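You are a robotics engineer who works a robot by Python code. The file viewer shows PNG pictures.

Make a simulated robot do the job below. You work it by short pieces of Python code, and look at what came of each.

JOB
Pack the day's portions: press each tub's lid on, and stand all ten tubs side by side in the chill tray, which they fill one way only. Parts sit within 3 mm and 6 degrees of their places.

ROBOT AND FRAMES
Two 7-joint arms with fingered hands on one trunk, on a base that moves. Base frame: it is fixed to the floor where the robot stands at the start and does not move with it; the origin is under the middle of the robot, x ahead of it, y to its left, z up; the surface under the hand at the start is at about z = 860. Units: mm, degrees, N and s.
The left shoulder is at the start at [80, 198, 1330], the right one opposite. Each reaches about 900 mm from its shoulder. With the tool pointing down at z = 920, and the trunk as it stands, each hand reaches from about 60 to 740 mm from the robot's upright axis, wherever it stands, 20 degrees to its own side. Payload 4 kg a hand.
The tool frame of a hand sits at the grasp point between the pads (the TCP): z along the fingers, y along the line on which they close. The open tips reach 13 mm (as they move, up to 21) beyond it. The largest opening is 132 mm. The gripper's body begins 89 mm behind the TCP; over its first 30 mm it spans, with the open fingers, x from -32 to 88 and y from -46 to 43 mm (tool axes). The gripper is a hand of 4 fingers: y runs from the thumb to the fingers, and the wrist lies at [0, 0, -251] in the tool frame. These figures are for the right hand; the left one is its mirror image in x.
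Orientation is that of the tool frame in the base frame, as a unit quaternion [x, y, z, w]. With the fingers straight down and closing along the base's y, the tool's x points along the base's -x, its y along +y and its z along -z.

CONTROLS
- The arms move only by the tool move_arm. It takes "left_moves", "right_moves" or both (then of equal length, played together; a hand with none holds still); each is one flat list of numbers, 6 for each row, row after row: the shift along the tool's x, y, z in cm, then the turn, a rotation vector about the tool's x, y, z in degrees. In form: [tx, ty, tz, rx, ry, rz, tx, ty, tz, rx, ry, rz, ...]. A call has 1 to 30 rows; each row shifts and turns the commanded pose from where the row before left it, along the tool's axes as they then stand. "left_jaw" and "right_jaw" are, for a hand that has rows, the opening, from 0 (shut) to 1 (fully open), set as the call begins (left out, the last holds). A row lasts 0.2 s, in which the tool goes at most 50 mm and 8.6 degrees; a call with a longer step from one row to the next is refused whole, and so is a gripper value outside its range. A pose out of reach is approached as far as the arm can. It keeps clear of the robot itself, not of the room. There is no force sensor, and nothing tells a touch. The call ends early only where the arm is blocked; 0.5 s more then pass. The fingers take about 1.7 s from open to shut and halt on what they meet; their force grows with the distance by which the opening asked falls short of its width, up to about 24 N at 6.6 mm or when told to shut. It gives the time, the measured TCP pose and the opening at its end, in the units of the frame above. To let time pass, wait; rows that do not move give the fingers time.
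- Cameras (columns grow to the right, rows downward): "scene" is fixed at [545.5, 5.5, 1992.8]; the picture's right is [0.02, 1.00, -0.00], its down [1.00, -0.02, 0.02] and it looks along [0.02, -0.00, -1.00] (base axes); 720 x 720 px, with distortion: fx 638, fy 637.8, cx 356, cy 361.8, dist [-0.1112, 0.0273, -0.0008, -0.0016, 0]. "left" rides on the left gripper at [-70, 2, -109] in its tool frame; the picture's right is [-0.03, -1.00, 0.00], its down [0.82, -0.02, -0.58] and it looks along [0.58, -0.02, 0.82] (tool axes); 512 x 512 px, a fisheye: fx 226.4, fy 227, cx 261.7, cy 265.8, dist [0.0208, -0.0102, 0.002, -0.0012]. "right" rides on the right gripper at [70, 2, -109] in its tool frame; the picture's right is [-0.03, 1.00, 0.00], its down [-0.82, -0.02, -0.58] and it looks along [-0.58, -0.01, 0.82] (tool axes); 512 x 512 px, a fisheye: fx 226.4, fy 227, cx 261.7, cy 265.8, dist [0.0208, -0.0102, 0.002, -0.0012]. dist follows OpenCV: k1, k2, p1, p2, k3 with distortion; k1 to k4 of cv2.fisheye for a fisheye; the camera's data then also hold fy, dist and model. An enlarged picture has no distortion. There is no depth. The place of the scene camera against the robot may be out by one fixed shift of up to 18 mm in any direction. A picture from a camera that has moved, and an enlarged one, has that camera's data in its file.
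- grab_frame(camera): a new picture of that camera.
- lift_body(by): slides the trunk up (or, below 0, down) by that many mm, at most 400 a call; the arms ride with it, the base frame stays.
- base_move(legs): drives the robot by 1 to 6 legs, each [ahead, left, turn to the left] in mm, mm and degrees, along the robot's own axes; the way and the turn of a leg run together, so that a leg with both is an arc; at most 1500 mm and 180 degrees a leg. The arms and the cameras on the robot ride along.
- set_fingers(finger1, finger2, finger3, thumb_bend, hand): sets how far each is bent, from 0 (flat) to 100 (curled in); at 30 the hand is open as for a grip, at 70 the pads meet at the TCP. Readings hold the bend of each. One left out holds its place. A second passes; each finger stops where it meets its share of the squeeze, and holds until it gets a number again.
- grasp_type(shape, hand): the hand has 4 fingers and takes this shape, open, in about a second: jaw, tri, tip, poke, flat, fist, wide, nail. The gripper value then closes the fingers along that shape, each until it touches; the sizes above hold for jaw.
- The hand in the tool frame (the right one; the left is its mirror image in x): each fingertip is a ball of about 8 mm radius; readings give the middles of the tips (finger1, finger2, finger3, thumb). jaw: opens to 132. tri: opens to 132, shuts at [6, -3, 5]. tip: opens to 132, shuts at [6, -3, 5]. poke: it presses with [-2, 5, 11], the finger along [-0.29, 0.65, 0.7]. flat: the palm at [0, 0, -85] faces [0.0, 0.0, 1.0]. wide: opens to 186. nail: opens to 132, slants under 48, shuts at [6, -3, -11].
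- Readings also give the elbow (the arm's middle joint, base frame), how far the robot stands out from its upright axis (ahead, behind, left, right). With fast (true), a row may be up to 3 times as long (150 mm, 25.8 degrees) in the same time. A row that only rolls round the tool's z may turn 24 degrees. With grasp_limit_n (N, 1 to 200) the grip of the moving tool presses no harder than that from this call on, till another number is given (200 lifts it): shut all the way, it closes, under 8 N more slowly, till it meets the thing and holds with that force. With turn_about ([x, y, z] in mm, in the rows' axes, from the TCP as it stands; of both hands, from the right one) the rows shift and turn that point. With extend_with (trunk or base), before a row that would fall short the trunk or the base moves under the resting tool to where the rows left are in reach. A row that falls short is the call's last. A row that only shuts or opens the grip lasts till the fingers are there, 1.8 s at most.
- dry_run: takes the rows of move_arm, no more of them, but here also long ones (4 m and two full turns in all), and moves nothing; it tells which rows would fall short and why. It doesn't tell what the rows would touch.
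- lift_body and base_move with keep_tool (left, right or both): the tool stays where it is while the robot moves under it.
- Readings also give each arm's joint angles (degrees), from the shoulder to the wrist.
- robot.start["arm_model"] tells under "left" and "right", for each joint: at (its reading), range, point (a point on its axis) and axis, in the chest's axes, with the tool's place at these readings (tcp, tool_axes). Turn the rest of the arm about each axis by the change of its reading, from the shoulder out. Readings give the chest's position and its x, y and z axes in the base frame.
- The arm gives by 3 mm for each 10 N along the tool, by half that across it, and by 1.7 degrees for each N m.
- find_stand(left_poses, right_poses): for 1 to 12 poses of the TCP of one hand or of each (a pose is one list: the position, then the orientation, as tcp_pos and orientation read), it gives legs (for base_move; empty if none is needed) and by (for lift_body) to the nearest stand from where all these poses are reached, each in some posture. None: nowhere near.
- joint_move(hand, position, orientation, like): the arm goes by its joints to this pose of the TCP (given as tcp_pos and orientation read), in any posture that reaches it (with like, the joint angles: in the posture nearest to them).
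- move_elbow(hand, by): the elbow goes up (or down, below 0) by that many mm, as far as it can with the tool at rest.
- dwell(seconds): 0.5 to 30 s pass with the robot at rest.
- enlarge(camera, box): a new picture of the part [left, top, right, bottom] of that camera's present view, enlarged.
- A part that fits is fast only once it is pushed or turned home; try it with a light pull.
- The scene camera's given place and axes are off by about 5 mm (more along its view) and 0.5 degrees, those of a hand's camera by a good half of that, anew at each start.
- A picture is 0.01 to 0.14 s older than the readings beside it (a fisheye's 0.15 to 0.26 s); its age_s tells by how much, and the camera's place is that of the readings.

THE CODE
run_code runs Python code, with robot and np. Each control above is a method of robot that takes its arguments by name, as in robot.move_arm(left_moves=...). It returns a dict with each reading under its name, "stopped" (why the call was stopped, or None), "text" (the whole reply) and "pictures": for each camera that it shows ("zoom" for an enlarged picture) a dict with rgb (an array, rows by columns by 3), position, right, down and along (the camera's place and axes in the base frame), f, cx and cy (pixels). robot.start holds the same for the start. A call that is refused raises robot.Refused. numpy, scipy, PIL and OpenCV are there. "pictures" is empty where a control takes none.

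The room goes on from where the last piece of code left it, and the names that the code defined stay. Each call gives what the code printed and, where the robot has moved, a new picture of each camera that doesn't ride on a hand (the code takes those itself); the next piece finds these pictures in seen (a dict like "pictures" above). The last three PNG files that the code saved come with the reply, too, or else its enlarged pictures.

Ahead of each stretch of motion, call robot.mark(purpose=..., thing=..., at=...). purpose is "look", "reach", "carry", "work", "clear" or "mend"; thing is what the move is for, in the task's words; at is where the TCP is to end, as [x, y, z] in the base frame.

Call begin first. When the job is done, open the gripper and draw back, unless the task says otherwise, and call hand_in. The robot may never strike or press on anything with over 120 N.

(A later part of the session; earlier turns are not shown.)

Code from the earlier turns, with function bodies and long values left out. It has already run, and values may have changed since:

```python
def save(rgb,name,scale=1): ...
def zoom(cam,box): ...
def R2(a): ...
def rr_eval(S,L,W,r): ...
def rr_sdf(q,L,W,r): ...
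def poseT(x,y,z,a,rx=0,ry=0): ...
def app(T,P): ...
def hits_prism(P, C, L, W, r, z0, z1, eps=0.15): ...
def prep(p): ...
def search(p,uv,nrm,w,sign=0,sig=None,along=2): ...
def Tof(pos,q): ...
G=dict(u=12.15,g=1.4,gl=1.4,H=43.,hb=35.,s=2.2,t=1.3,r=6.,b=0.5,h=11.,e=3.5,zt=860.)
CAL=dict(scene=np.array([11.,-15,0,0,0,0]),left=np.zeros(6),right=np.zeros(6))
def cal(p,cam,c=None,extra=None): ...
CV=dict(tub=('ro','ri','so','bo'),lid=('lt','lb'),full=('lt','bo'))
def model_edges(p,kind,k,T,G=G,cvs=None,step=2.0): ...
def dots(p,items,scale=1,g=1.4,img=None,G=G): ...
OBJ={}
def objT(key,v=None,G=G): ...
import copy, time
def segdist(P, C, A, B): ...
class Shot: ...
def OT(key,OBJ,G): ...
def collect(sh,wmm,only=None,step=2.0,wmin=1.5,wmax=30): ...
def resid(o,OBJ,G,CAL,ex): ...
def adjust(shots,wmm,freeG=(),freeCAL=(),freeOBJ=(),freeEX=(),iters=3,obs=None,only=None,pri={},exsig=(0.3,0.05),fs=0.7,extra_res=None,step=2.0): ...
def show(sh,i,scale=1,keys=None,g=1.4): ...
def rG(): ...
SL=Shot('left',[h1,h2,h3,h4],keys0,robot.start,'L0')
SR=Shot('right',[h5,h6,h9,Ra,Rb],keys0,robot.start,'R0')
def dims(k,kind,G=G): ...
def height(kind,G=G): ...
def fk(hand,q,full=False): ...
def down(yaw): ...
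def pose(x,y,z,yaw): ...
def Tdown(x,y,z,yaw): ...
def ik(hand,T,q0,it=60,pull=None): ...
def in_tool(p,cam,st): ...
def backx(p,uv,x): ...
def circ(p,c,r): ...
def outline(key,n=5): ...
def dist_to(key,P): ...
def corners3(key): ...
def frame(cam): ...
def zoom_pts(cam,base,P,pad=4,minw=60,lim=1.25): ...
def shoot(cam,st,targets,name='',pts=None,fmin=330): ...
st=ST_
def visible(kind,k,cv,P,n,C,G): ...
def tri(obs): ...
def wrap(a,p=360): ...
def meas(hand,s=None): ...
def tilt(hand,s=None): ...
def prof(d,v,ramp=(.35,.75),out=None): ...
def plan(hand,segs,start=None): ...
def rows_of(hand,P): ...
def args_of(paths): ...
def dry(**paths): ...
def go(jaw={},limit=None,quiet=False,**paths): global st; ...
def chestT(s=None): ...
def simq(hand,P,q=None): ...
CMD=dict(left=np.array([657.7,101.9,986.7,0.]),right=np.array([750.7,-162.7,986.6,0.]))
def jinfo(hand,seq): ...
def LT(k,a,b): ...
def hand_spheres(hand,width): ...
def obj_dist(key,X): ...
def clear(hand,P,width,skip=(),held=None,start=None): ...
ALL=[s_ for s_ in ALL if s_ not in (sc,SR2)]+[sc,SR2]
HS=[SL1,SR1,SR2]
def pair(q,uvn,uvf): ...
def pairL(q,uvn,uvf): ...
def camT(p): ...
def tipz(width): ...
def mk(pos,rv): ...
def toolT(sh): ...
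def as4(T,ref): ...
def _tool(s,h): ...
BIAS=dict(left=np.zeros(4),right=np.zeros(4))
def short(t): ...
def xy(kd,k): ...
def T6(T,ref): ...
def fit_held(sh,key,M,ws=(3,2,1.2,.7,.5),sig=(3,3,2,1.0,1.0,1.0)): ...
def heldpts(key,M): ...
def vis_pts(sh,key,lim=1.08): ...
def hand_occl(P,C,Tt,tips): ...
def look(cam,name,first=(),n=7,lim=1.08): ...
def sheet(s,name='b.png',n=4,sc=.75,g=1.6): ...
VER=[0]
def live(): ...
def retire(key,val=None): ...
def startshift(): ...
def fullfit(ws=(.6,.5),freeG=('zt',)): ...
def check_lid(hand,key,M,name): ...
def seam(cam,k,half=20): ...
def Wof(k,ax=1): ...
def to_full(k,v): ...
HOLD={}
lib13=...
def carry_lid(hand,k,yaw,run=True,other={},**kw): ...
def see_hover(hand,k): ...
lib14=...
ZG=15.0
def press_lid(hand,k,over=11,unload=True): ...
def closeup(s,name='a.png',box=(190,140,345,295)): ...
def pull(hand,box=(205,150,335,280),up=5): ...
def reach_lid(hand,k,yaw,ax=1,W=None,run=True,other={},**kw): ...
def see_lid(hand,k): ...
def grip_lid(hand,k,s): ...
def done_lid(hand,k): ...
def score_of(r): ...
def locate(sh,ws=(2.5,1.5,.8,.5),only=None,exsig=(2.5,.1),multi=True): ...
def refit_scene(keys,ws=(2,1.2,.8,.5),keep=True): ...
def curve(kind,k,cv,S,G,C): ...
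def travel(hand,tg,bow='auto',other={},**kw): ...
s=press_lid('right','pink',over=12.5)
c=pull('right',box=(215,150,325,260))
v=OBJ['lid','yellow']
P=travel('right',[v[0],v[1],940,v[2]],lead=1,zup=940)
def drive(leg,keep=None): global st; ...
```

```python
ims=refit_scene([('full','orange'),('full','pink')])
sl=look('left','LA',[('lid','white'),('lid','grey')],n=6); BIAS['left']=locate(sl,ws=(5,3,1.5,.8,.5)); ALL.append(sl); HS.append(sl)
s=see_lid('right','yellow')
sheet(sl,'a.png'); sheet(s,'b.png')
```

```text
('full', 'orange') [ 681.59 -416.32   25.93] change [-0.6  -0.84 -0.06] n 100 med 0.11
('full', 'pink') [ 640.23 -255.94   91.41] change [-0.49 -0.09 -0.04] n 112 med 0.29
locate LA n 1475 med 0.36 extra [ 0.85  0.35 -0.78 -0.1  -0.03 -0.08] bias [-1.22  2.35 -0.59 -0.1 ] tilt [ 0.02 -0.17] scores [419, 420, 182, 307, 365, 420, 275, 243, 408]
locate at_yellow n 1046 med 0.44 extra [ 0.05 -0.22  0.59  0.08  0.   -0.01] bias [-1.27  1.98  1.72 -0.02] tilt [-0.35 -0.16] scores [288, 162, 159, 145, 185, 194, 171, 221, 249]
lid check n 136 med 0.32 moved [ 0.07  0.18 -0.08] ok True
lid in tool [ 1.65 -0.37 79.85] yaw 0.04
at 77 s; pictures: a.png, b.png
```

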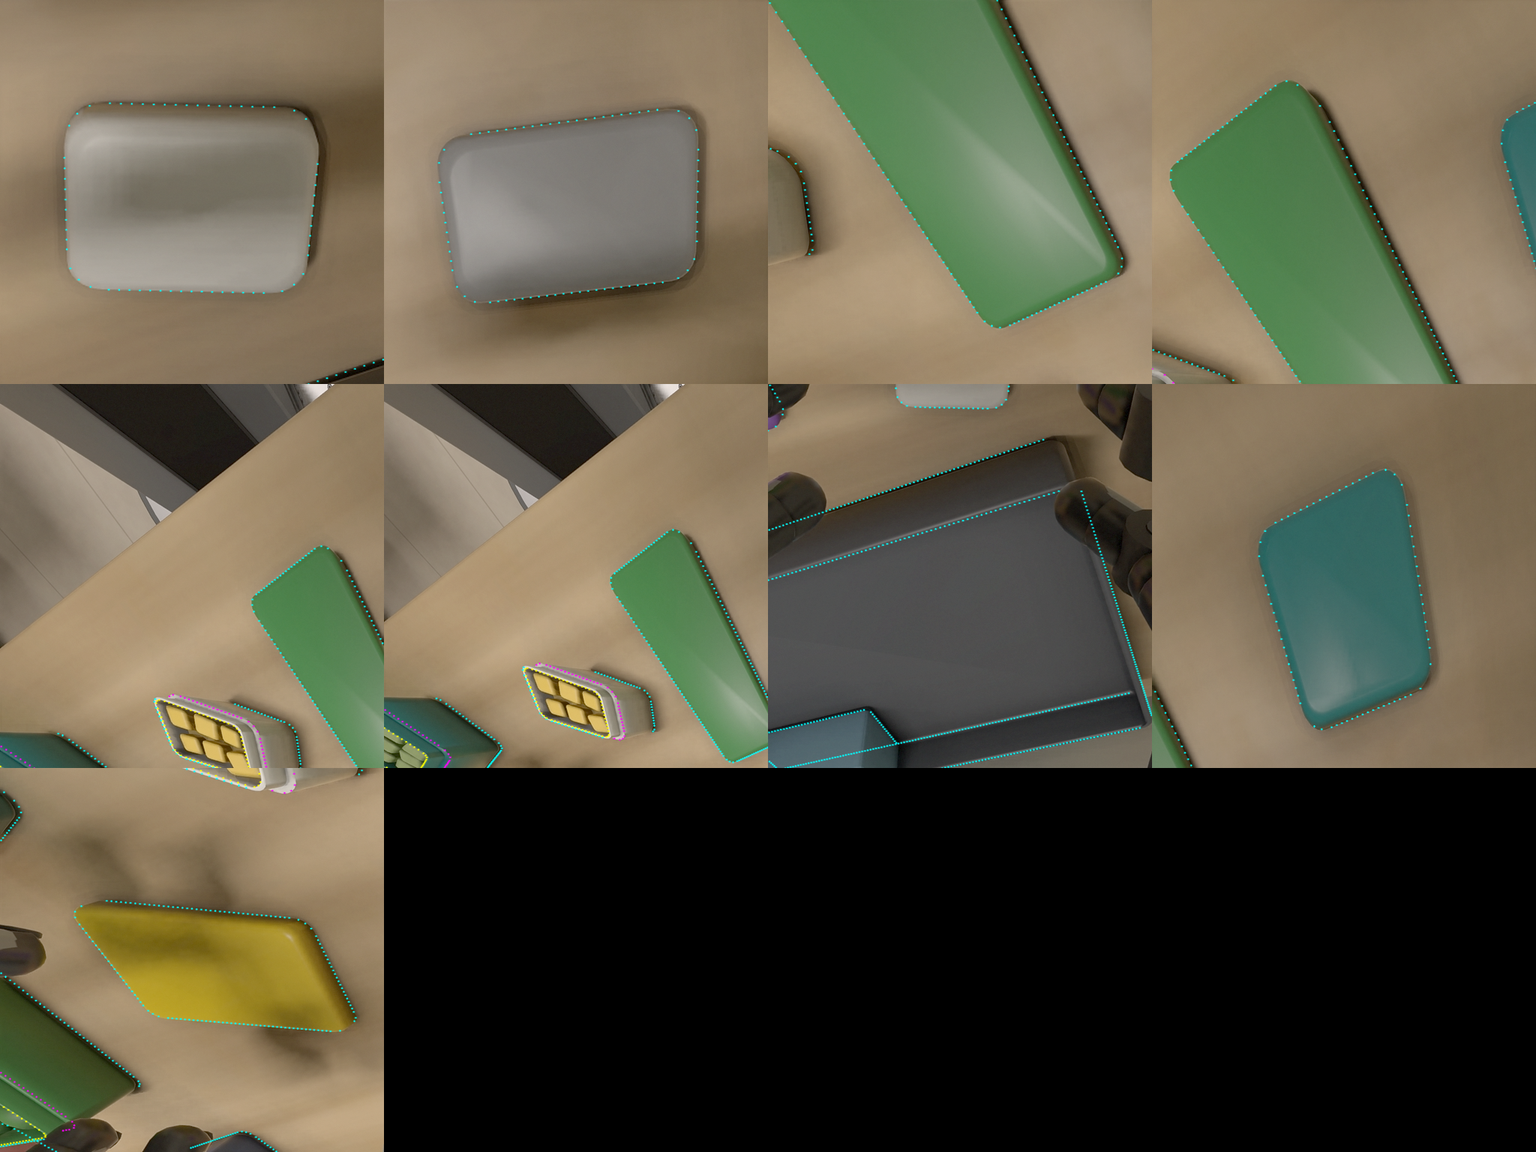

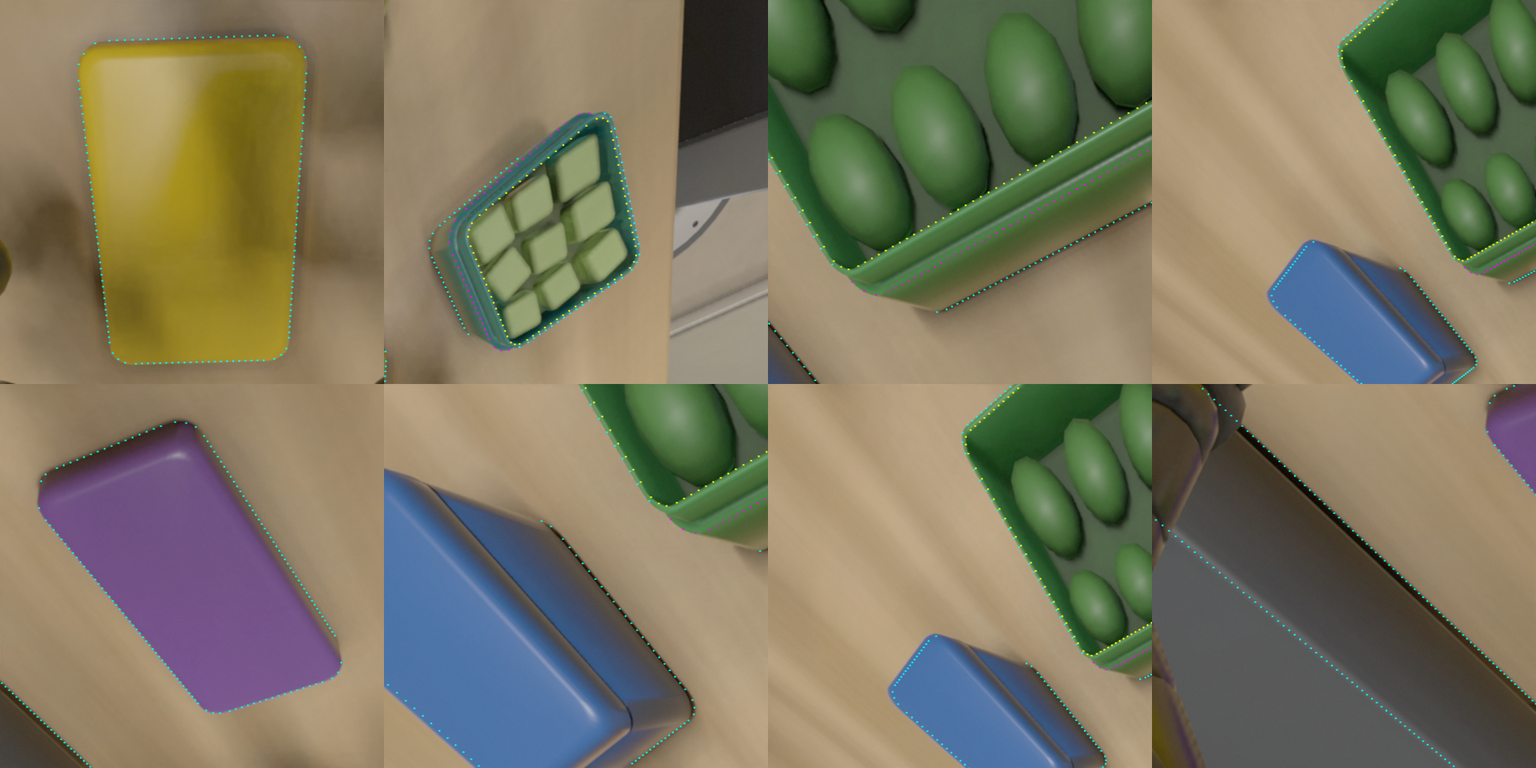

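```python
import datetime; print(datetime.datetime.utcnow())
def startshift(): return np.concatenate([(SL.extra-SR.extra)[:3]/1.2]+[s_.extra[:3]/1.3 for s_ in HS])
t0=time.time()
def fullfit(ws=(.8,),freeG=('zt',),iters=2):
    held=[h[0] for h in HOLD.values()]
    for w in ws:
        r=adjust(ALL,w,freeG=freeG,freeCAL=CAL,freeOBJ=[k for k in OBJ if k[0] in CV and k not in held and len(OBJ[k])==3],freeEX=[SL,SR]+HS,exsig=(3,.1),iters=iters,extra_res=startshift,step=4)
    print(r['n'],round(r['med'],2),'zt',round(G['zt'],2),CAL); return r
r=fullfit(ws=(1.2,.6),freeG=('zt','dF','h','e','gl','H','hb','b','r','g')); print(rG(),time.time()-t0)
for k in live(): print(k,OBJ[k])
print([s_.extra[:3].round(1).tolist() for s_ in HS])
```

```text
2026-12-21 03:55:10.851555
Traceback (most recent call last):
  File "code64", line 10, in <module>
    r=fullfit(ws=(1.2,.6),freeG=('zt','dF','h','e','gl','H','hb','b','r','g')); print(rG(),time.time()-t0)
  File "code64", line 8, in fullfit
    r=adjust(ALL,w,freeG=freeG,freeCAL=CAL,freeOBJ=[k for k in OBJ if k[0] in CV and k not in held and len(OBJ[k])==3],freeEX=[SL,SR]+HS,exsig=(3,.1),iters=iters,extra_res=startshift,step=4)
KeyError: ('lid', 'red')
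at 77 s; pictures: none, as the robot has not moved
```

```python
for s_ in ALL:
    for k in list(s_.keys):
        if k not in OBJ:
            s_.keys.remove(k)
            if k in s_.skip and hasattr(s_,'base') and s_.cam!='scene' and (s_.name.startswith('over_') or s_.name=='R5'):
                VER[0]+=1; nk=k+(VER[0],); OBJ[nk]=T6(toolT(s_)@mk([0,1,15],[0,180,0]),0); s_.keys.append(nk); s_.skip.add(nk)
def freeze(s,key):
    """keep a held thing in this view as an occluder only"""
    VER[0]+=1; nk=key+(VER[0],); OBJ[nk]=OBJ[key].copy(); s.keys=[nk if k==key else k for k in s.keys]; s.skip.add(nk)
exec(lib13.replace("ZG=15.3","").split('def carry_lid')[1].join(['def carry_lid','']).replace("s.skip.add(key); ALL","freeze(s,key); ALL"))
t0=time.time()
r=fullfit(ws=(1.2,.6),freeG=('zt','dF','h','e','gl','H','hb','b','r','g')); print(rG(),time.time()-t0)
for k in live(): print(k,OBJ[k])
print([s_.extra[:3].round(1).tolist() for s_ in HS])
```

```text
13746 0.41 zt 858.89 {'scene': array([ 10.44, -14.33, -13.23,  -0.38,  -0.22,   0.19]), 'left': array([-0.61, -0.3 ,  0.48,  0.29, -0.06,  0.17]), 'right': array([-1.37, -0.21, -1.47, -0.15, -0.06,  0.14])}
{'u': 12.0, 'g': 1.34, 'gl': 1.08, 'H': 41.5, 'hb': 32.86, 's': 2.16, 't': 0.9, 'r': 7.1, 'b': 1.37, 'h': 10.2, 'e': 3.81, 'zt': 858.89, 'tL': 252.86, 'tW': 180.57, 'tH': 36.43, 'tw': 4.5, 'tf': 17.14, 'tr': 3.0, 'iH': 57.08, 'iL': 95.0, 'iW': 46.88, 'ir': 3.0, 'tbi': 0.74, 'tfi': 2.7, 'dF': 1.22} 31.07476258277893
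('tub', 'yellow') [ 554.94 -387.54  132.45]
('lid', 'yellow') [588.08  24.01  64.7 ]
('tub', 'purple') [ 528.09 -239.04  124.57]
('lid', 'purple') [641.86 164.79  91.06]
('tub', 'green') [ 564.82 -119.76   -8.13]
('lid', 'green') [528.72 228.45   1.54]
('tub', 'teal') [489.89 -13.3    9.87]
('lid', 'teal') [522.38 330.41  87.34]
('tub', 'white') [519.56 143.86  51.35]
('lid', 'white') [664.11 295.43  69.21]
('tub', 'grey') [ 859.48 -222.12   56.97]
('lid', 'grey') [600.86 323.92  76.71]
('tray', 'tray') [812.31 204.33  92.45]
('ice', 'ice') [881.22 129.11  92.5 ]
('full', 'red') [ 763.   -279.76  101.01]
('full', 'blue') [ 694.36 -106.86  -89.59]
('full', 'orange') [ 680.79 -415.31   25.92]
('full', 'pink') [ 639.59 -255.04   91.37]
[[-0.4, 0.2, -0.3], [-1.5, 0.4, 0.7], [-1.2, 1.4, -0.9], [0.7, 0.2, -0.5], [-0.6, -0.0, 0.6], [0.5, -0.2, -1.5], [1.5, -0.2, 0.3], [0.1, 0.8, 2.7], [0.5, -0.7, -0.2], [-0.9, -0.3, -0.6], [0.6, -0.6, -1.0], [0.0, -1.2, 1.5], [0.5, 0.4, -0.5], [-0.2, 0.1, 0.1]]
at 77 s; pictures: none, as the robot has not moved
```

```python
BIAS['left']=as4(toolT(sl),CMD['left'][3])-CMD['left']; BIAS['right']=as4(toolT(s),CMD['right'][3])-CMD['right']; print(BIAS)
_h2=height
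def height(kind,G=G): return _h2(kind,G)+(G['dF'] if kind=='full' else 0)
def grip_lid(hand,k,s,ylat=1.0):
    key=('lid',k); T=toolT(s); me=as4(T,CMD[hand][3]); v=OBJ[key]
    d=np.array([v[0]-me[0],v[1]-me[1],G['zt']+ZG-me[2],wrap(v[2]-me[3],90)]); c=CMD[hand].copy()
    assert s.ok and np.abs(d[:2]).max()<8,d
    f=np.cumsum(prof(-d[2],14,(.5,),(.15,.45,.8)))
    go(**{hand:[c+d*[min(1,2.5*x+.3),min(1,2.5*x+.3),x,min(1,2.5*x+.3)] for x in f]},quiet=True)
    go(**{hand:[CMD[hand]]},jaw={hand:0})
    T=Tdown(*(me+d)); M=np.linalg.inv(T)@OT(key,OBJ,G); M[1,3]+=ylat; retire(key); HOLD[hand]=(key,M); OBJ[key]=T6(T@M,v[2])
    return M
robot.mark(purpose='reach',thing='yellow lid',at=[588,24,874])
M=grip_lid('right','yellow',s)
s=carry_lid('right','yellow',132)
sheet(s); closeup(s)
```

```text
{'left': array([-1.56,  2.53, -0.36, -0.09]), 'right': array([-1.55,  2.23,  1.16, -0.02])}
right rows 1 cmd [589.6  21.8 872.7  64.7] off [-1.43  1.23  2.38 -0.14] tilt [-0.1  -0.06] w 55.5 q [-33   0  44  62 130 134   8] zc 1345.4
18 rows {'yellow_tub': 8.8, 'teal_tub': 23.5, 'pink_full': 27.9, 'purple_tub': 29.6} every row is in reach
right rows 18 cmd [ 557.2 -389.1  924.2  132.5] off [-1.52  2.5   3.07 -0.11] tilt [-0.6  -0.23] w 52.1 q [  26  -28   83   52  127  139 -122] zc 1333.4
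locate over_yellow n 1548 med 0.52 extra [ 0.17 -1.4   2.52 -0.04 -0.05  0.06] bias [-3.18  0.64  4.3  -0.18] tilt [-0.52 -0.33] scores [316, 314, 275, 270, 256, 289, 322, 291, 322]
held ('lid', 'yellow') n 142 med 0.34 in tool [-0.3   0.87 14.52] rot [ 0.82 -0.51  1.11] world [ 553.06 -388.91  131.17  914.02    0.59    0.25] sd [0.08 0.09 0.09 0.15 0.24 0.34]
to go [  1.87   1.37 -22.27   1.28]
at 85 s; pictures: scene, b.png, a.png
```

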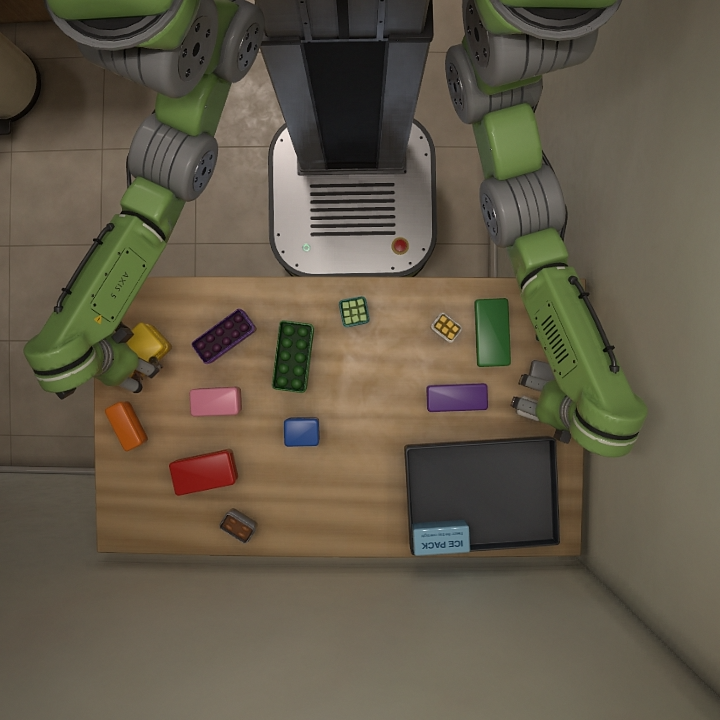

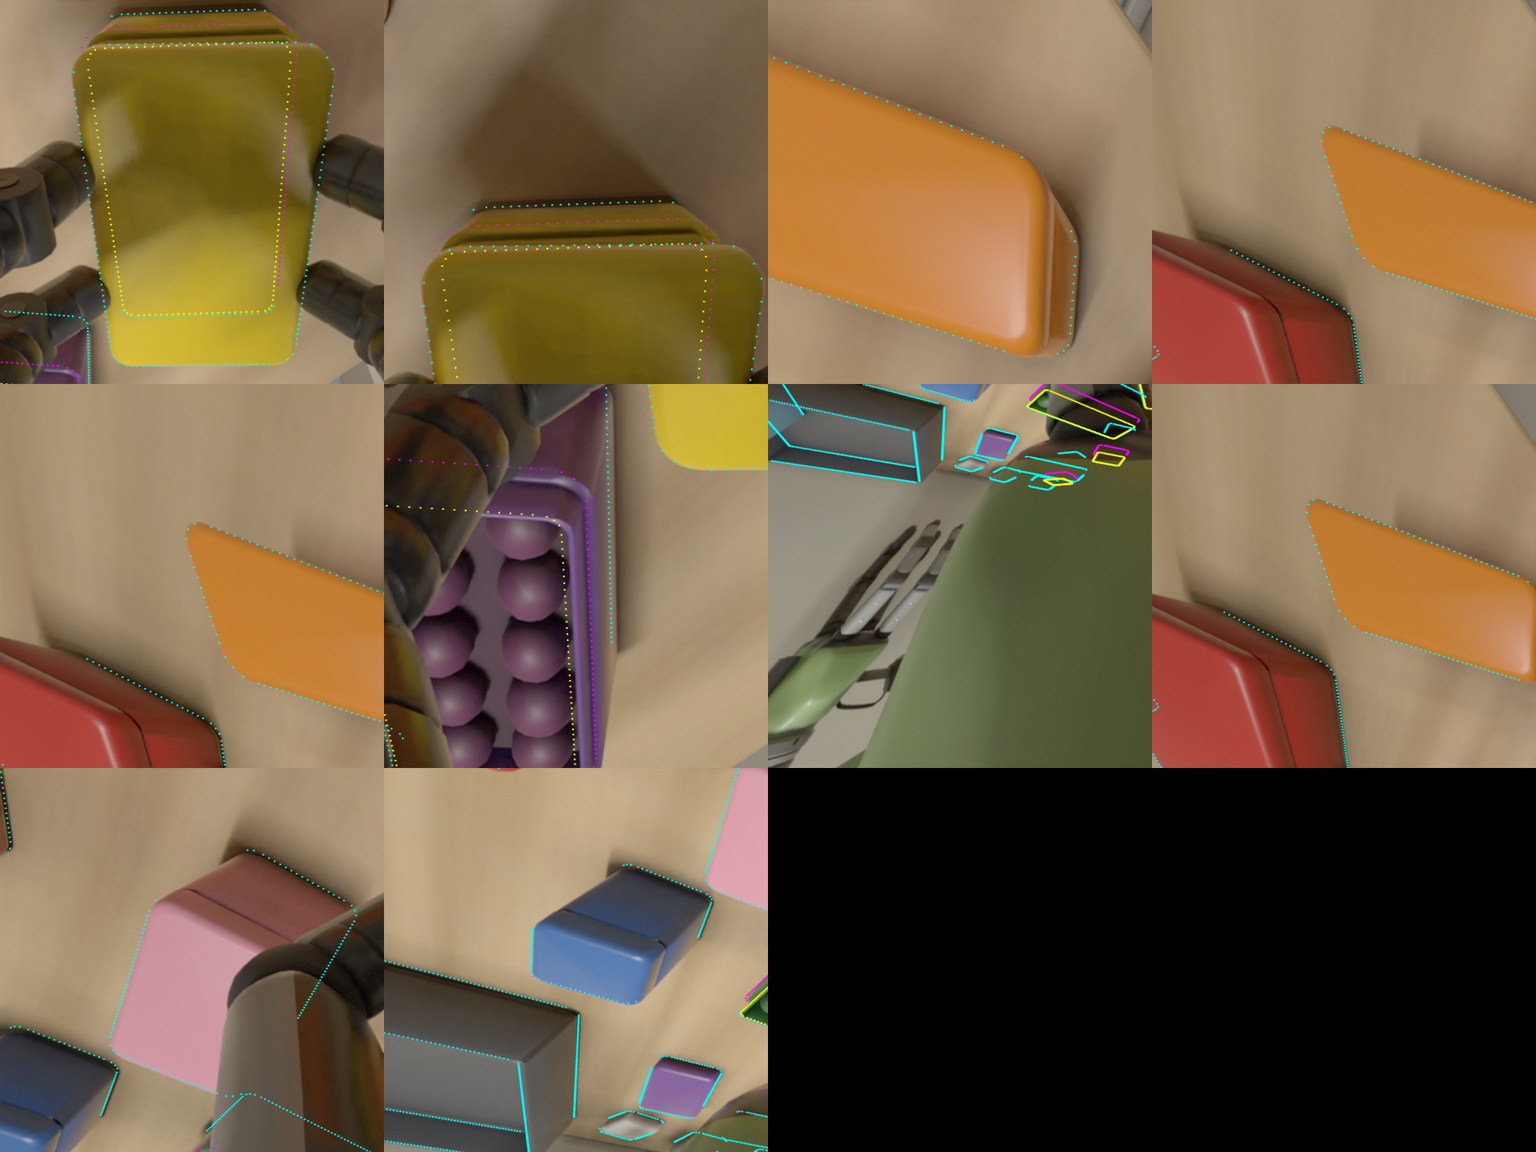

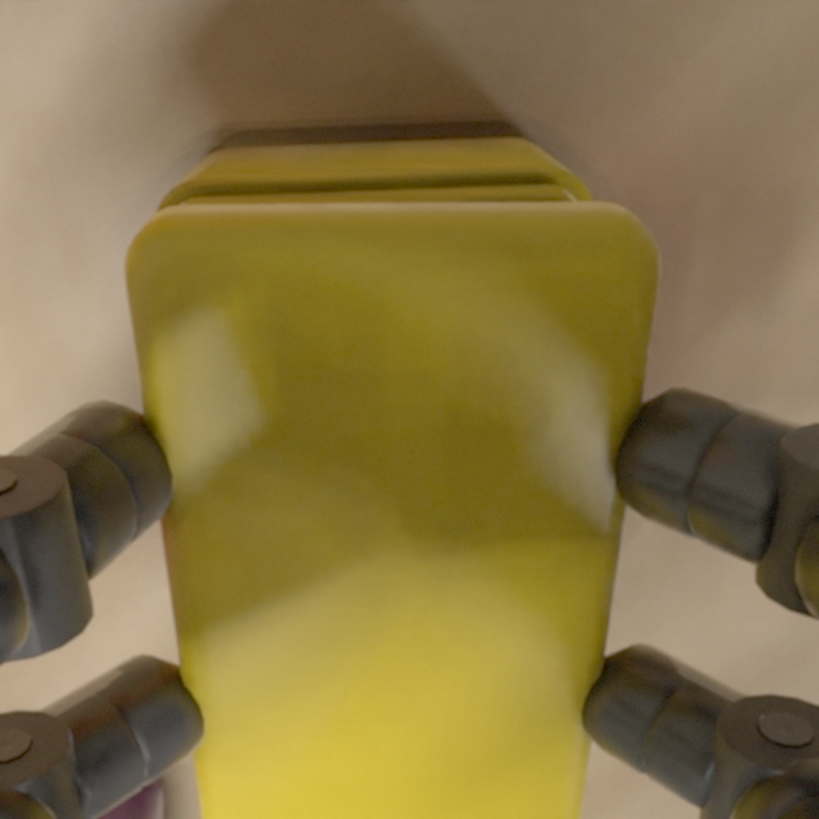

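```python
def fit_local(s,tk,ws=(1.5,1,.6)):
    """the target's own edges in this view: how far is it from its mapped pose?"""
    v0=OBJ[tk].copy()
    for w in ws: r=adjust([s],w,freeOBJ=[tk],only=[tk],iters=2,pri={tk:(v0,[.7,.7,.5])})
    d=OBJ[tk]-v0; OBJ[tk][:]=v0; print('local',tk,d.round(2),'n',r['n'],'med',round(r['med'],2)); return d
z=zoom('right',[205,135,335,265]); s.pics.append(z)
fit_local(s,('tub','yellow'))
save(show(s,-1,2,g=1.8),'a.png')
for only in ([('tub','yellow')],[('tub','purple'),('tub','yellow')],[('full','orange'),('full','pink')]):
    e0=s.extra.copy(); locate(s,ws=(1.5,.8,.5),only=only,multi=False); s.extra[:]=e0
```

```text
local ('tub', 'yellow') [-1.05 -0.3  -0.06] n 145 med 0.42
locate over_yellow n 140 med 0.57 extra [ 0.99 -0.97 -0.07 -0.01 -0.01  0.01] bias [-2.4   1.17  1.77 -0.23] tilt [-0.56 -0.31] scores [8, 8, 11]
locate over_yellow n 232 med 1.19 extra [ 0.4  -1.37  0.65 -0.02 -0.01  0.02] bias [-3.01  0.75  2.49 -0.22] tilt [-0.56 -0.31] scores [18, 17, 19]
locate over_yellow n 391 med 0.37 extra [ 0.87 -0.77  1.96 -0.12 -0.02 -0.04] bias [-2.47  1.21  3.7  -0.28] tilt [-0.55 -0.41] scores [131, 131, 130]
at 85 s; pictures: a.png
```

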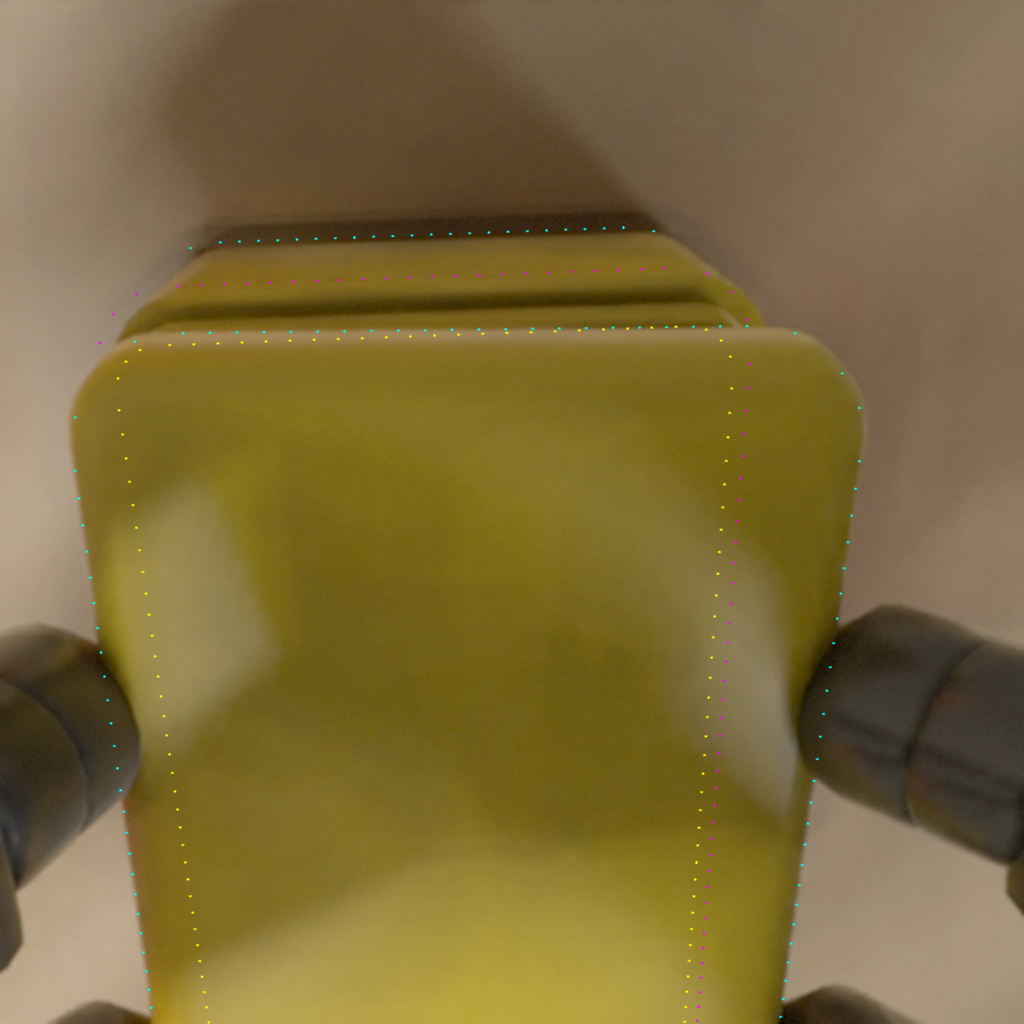

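```python
exec(lib14.replace("ZG=15.0","").replace("over=11,unload=True","over=12.5,unload=True,adj=(0,0,0)").replace("t=OBJ['tub',k]; o=OBJ[key]\n","t=OBJ['tub',k]+adj; o=OBJ[key]\n").replace("G['hb']+1.0","G['hb']+0.8"))
s=press_lid('right','yellow',adj=(-1.0,-0.35,0)); closeup(s)
```

```text
right rows 16 cmd [ 558.1 -388.1  902.3  133.7] off [-1.89  1.68  4.34 -0.05] tilt [-0.03 -0.36] w 52.5 q [  26  -27   79   54  130  134 -120] zc 1333.3
locate on_yellow n 1002 med 0.41 extra [-1.09 -0.19  1.36 -0.09  0.06 -0.11] bias [-3.36  2.01  4.14 -0.33] tilt [ 0.01 -0.29] scores [207, 210, 201, 181, 163, 231, 227, 151, 207]
held ('lid', 'yellow') n 135 med 0.25 in tool [-0.36  0.95 13.  ] rot [ 1.02 -0.8   1.15] world [ 553.8  -386.52  132.26  893.39    0.99   -0.21] sd [0.07 0.09 0.09 0.18 0.26 0.36]
lid - tub [-0.13  1.37  1.64 -0.19] hand [-0.17  1.37 -0.16 -0.15] slip 1.51
at 88 s; pictures: scene, a.png
```

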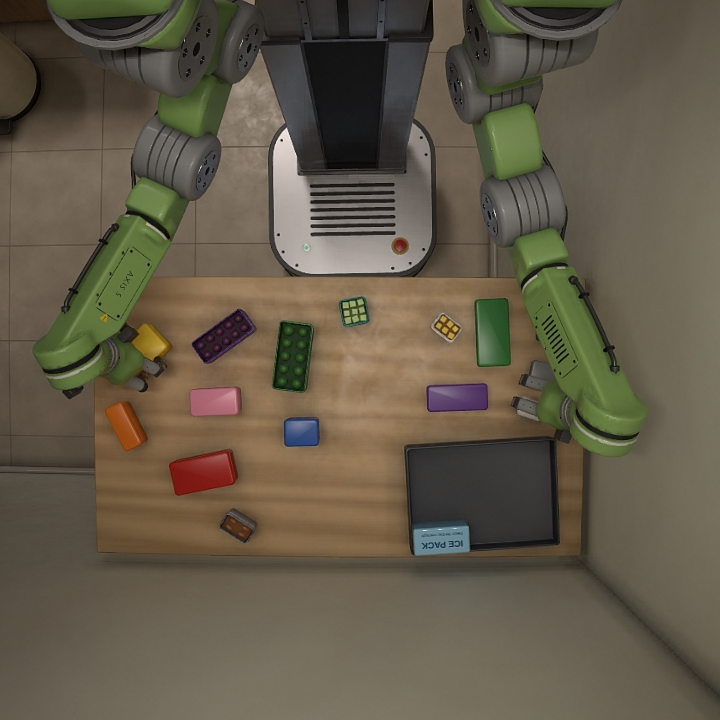

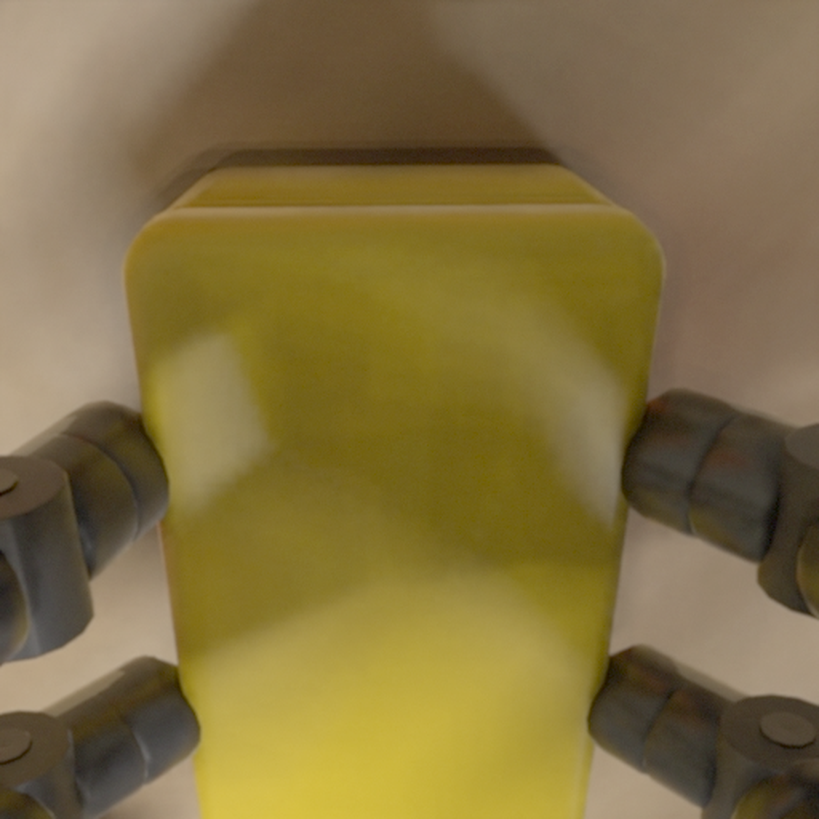

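```python
print(st['chest position'])
def arc_path(hand,ang1,r1,z1,yaw1,n=14,zup=None,lead=1):
    sh=np.array(st['chest position'][:2])+[78,198 if hand=='left' else -198]; c=CMD[hand]
    d=c[:2]-sh; a0=np.degrees(np.arctan2(d[1],d[0])); r0=np.linalg.norm(d)
    Q=plan(hand,[lead,((None,None,z1,None),20,0),((c[0]+np.radians(abs(ang1-a0))*max(r0,r1),None,None,yaw1),40,3)])
    s_=(Q[:,0]-c[0])/(Q[-1,0]-c[0]); a=np.radians(a0+(ang1-a0)*s_); r=r0+(r1-r0)*s_
    Q[:,0]=sh[0]+r*np.cos(a); Q[:,1]=sh[1]+r*np.sin(a); return Q
for ang,r_,z_ in ((-85,380,975),(-85,420,975),(-75,400,975),(-90,400,975)):
    PR=arc_path('right',ang,r_,z_,134+ang+26); print(ang,r_,len(PR),PR[-1].round(),clear('right',PR+BIAS['right'],73,start=CMD['right']+BIAS['right']),short(dry(right=PR)))
reach_lid('left','white',159,ax=0,run=False,zup=900)
```

```text
[135.1, -18.7, 1333.3]
-85 380 16 [ 246. -595.  975.   75.] {'yellow_lid': 6.3, 'yellow_tub': 6.8, 'pink_full': 50.6, 'purple_tub': 51.3} every row is in reach
-85 420 17 [ 250. -635.  975.   75.] {'yellow_lid': 6.3, 'yellow_tub': 6.8, 'pink_full': 50.6, 'purple_tub': 51.3} every row is in reach
-75 400 15 [ 317. -603.  975.   85.] {'yellow_lid': 6.3, 'yellow_tub': 6.8, 'pink_full': 50.6, 'purple_tub': 51.3} every row is in reach
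-90 400 17 [ 213. -617.  975.   70.] {'yellow_lid': 6.3, 'yellow_tub': 6.8, 'pink_full': 50.6, 'purple_tub': 51.3} every row is in reach
7 rows {'tray_tray': 6.7, 'white_lid': 8.3, 'purple_lid': 23.0, 'grey_lid': 28.7} every row is in reach
at 88 s; pictures: scene
```

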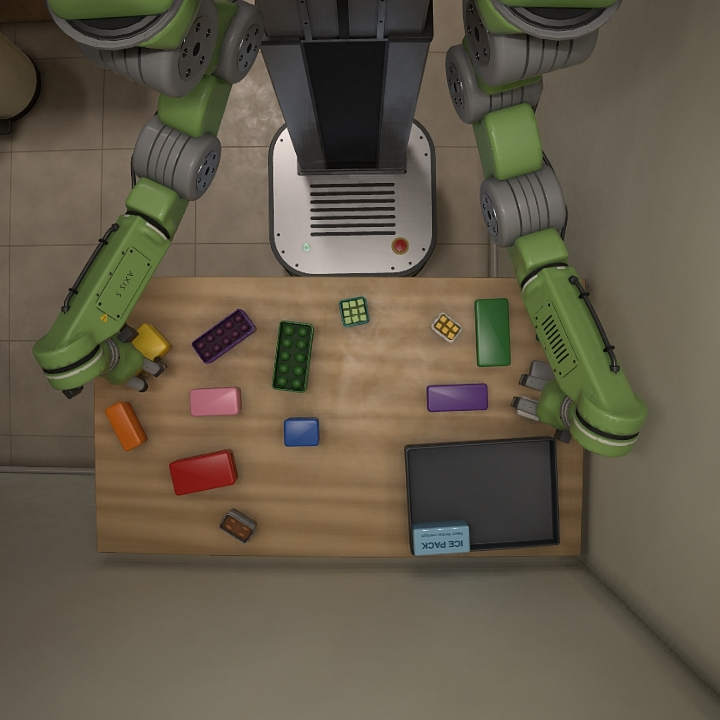

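```python
done_lid('right','yellow')
PR=arc_path('right',-85,380,975,75)
v=OBJ['lid','white']; PL=travel('left',[v[0],v[1],G['zt']+ZG+14,v[2]+90],slow=(.5,),zup=900,bow=None,lead=6,vdown=12)
print(short(dry(left=PL,right=PR)))
robot.mark(purpose='reach',thing='white lid',at=[v[0],v[1],874])
go(left=PL,right=PR,jaw={'right':73})
s=see_lid('left','white'); sheet(s); closeup(s,box=(130,150,390,410))
```

```text
every row is in reach
left rows 16 cmd [665.7 292.9 888.2 159.3] off [-2.68  0.41  0.86  0.08] tilt [-0.02 -0.11] w 60.7 q [ 15   3  48  56 129 136   4] zc 1333.4
right rows 16 cmd [ 246.2 -595.3  975.    75. ] off [-0.72  1.45  6.2   0.05] tilt [-0.32  0.04] w 72.2 q [  85  -30   93   50  118  150 -132] zc 1333.4
locate at_white n 501 med 0.3 extra [ 0.23 -0.92 -0.52  0.02 -0.05  0.01] bias [-2.97  0.68 -0.1   0.03] tilt [ 0.04 -0.04] scores [131, 131, 53, 73, 119, 130, 77, 68, 130]
lid check n 95 med 0.22 moved [0.05 0.   0.1 ] ok True
lid in tool [ 0.64 -2.24 29.26] yaw -0.12
at 93 s; pictures: scene, b.png, a.png
```

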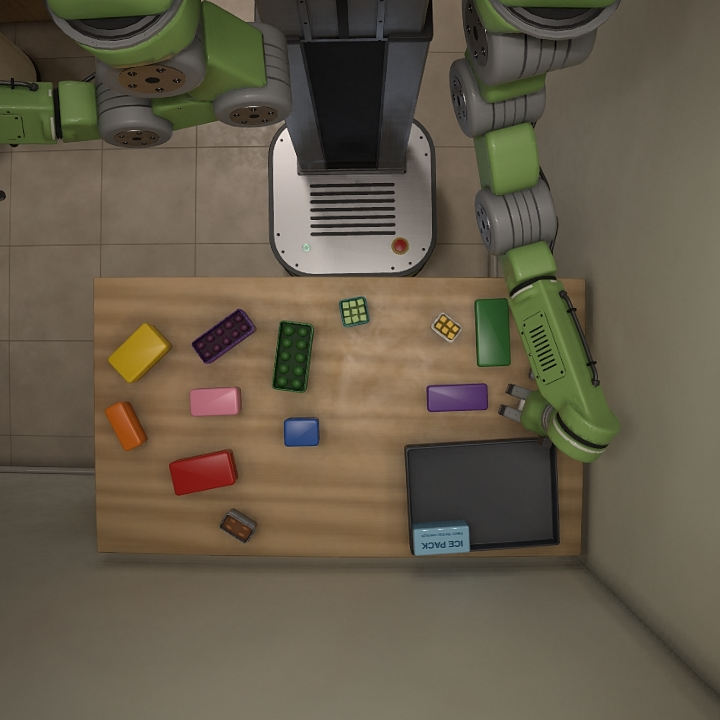

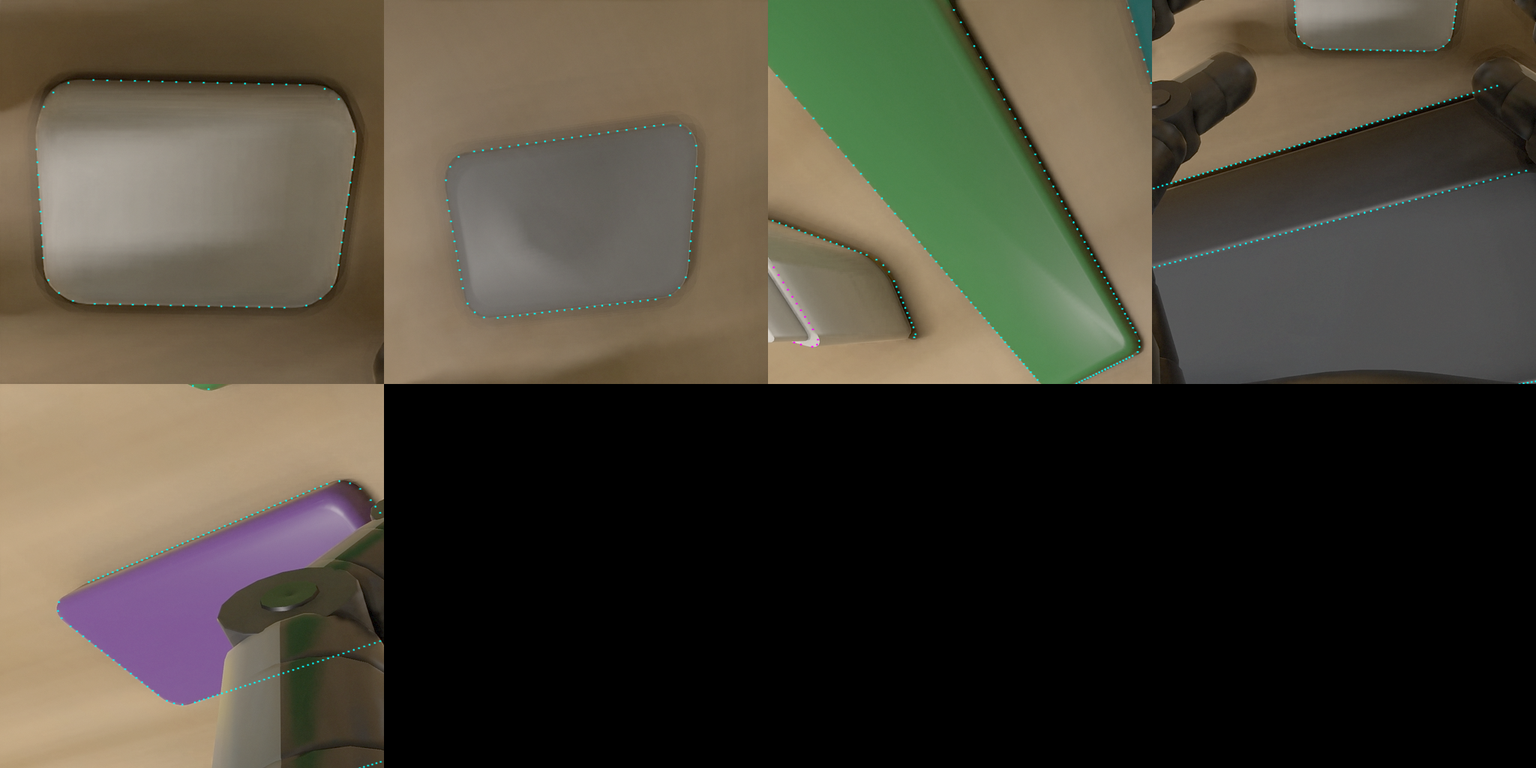

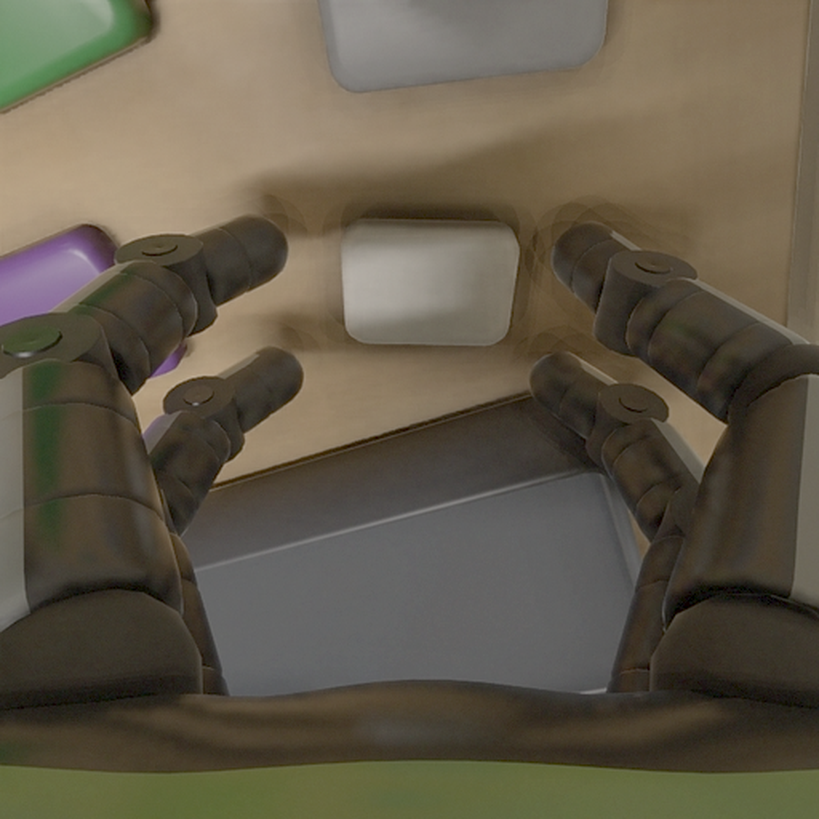

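```python
ims=refit_scene([('full','yellow')])
ZG=13.8
M=grip_lid('left','white',s,ylat=0)
print(st['left_fingertips'])
s=look('left','grip_white',[('lid','white')],n=3); b=locate(s,only=[x for x in live() if x!=('lid','white')],multi=False); M2=fit_held(s,('lid','white'),M)
closeup(s)
```

```text
('full', 'yellow') [ 554.21 -386.51  132.49] change [0.41 0.01 0.23] n 134 med 0.14
left rows 1 cmd [667.1 294.7 872.8 159.2] off [-2.28  1.85  1.02  0.09] tilt [-0.13 -0.09] w 36.8 q [ 15   4  45  56 131 133   6] zc 1333.4
[[-17.4, 22.1, 2.9], [18.1, 22.4, 2.1], [18.3, -21.6, 3.2], [-19.0, -23.4, 4.0]]
locate grip_white n 274 med 0.19 extra [-1.4   0.64  2.03  0.06 -0.01 -0.01] bias [-3.62  1.12  1.81  0.16] tilt [ 0.03 -0.08] scores [74, 74, 74]
held ('lid', 'white') n 35 med 0.21 in tool [ 0.73  1.05 15.38] rot [-0.14  0.11 88.17] world [663.78 294.6   71.16 859.22  -0.23   0.04] sd [0.23 0.1  0.7  0.35 0.87 0.76]
at 96 s; pictures: scene, a.png
```

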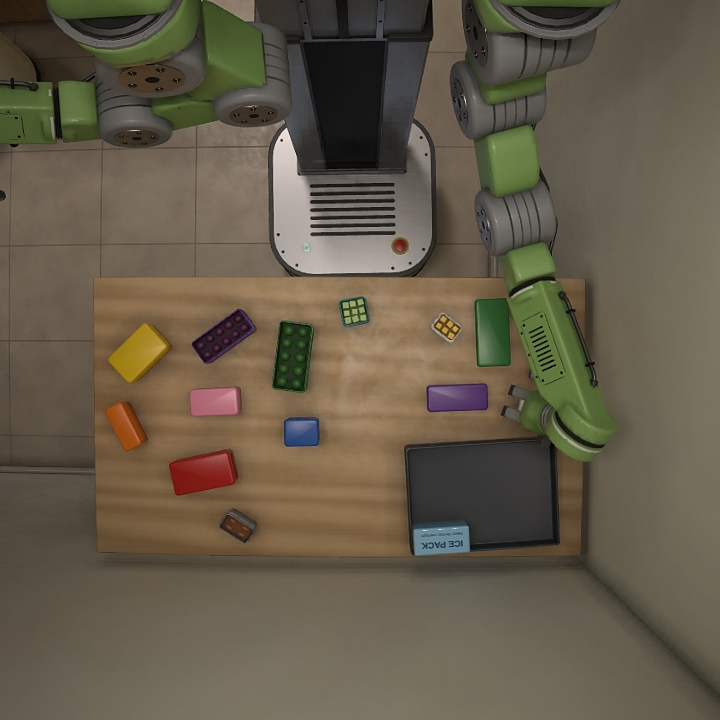

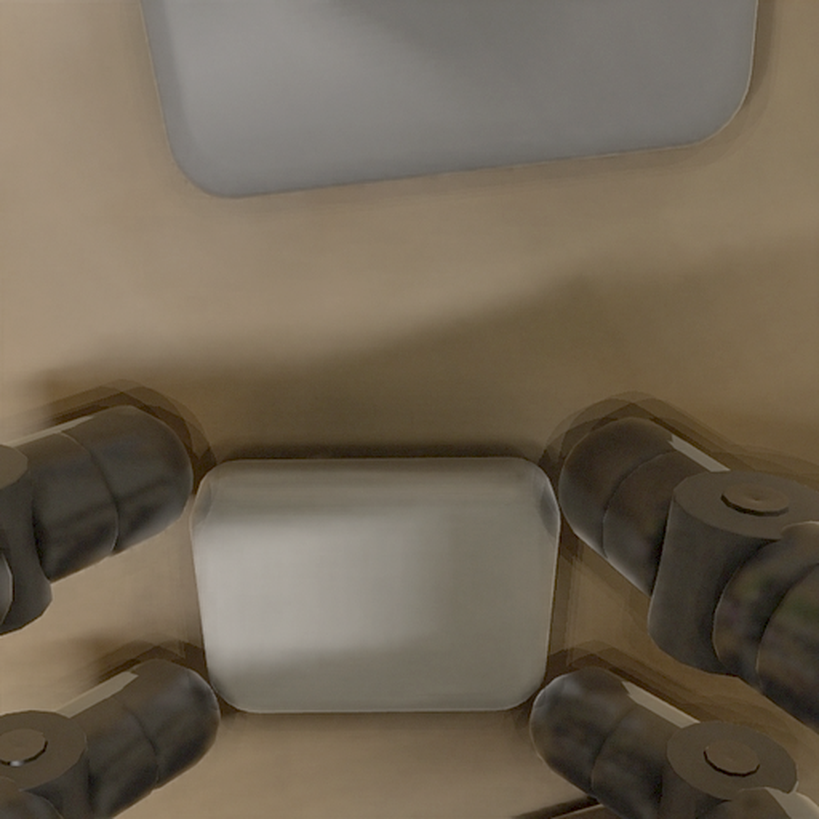

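```python
r=robot.dwell(seconds=0.5); st={k:v for k,v in r.items() if k!='pictures'}
print(st['left_gripper_width'],st['left_fingertips'],st['left_bend'],meas('left')-CMD['left'])
s=look('left','grip_white',[('lid','white')],n=3); b=locate(s,only=[x for x in live() if x!=('lid','white')],multi=False); M2=fit_held(s,('lid','white'),M)
closeup(s)
```

```text
30.9 [[-18.9, 13.5, 1.2], [18.6, 21.1, 3.6], [18.1, -12.1, 0.7], [-20.3, -20.8, 4.0]] [68.0, 63.0, 69.0, 60.0] [-2.18  2.15  1.32  0.09]
locate grip_white n 277 med 0.2 extra [-1.5   0.8   0.58  0.08  0.03  0.02] bias [-3.69  1.63  0.81  0.14] tilt [ 0.   -0.04] scores [78, 77, 71]
held ('lid', 'white') n 9 med 1.6 in tool [ 3.62 -2.75 13.4 ] rot [ 0.02  0.08 89.34] world [667.75 297.66  69.98 860.2   -0.1   -0.05] sd [0.82 0.18 1.54 0.95 1.   0.99]
at 96 s; pictures: scene, a.png
```

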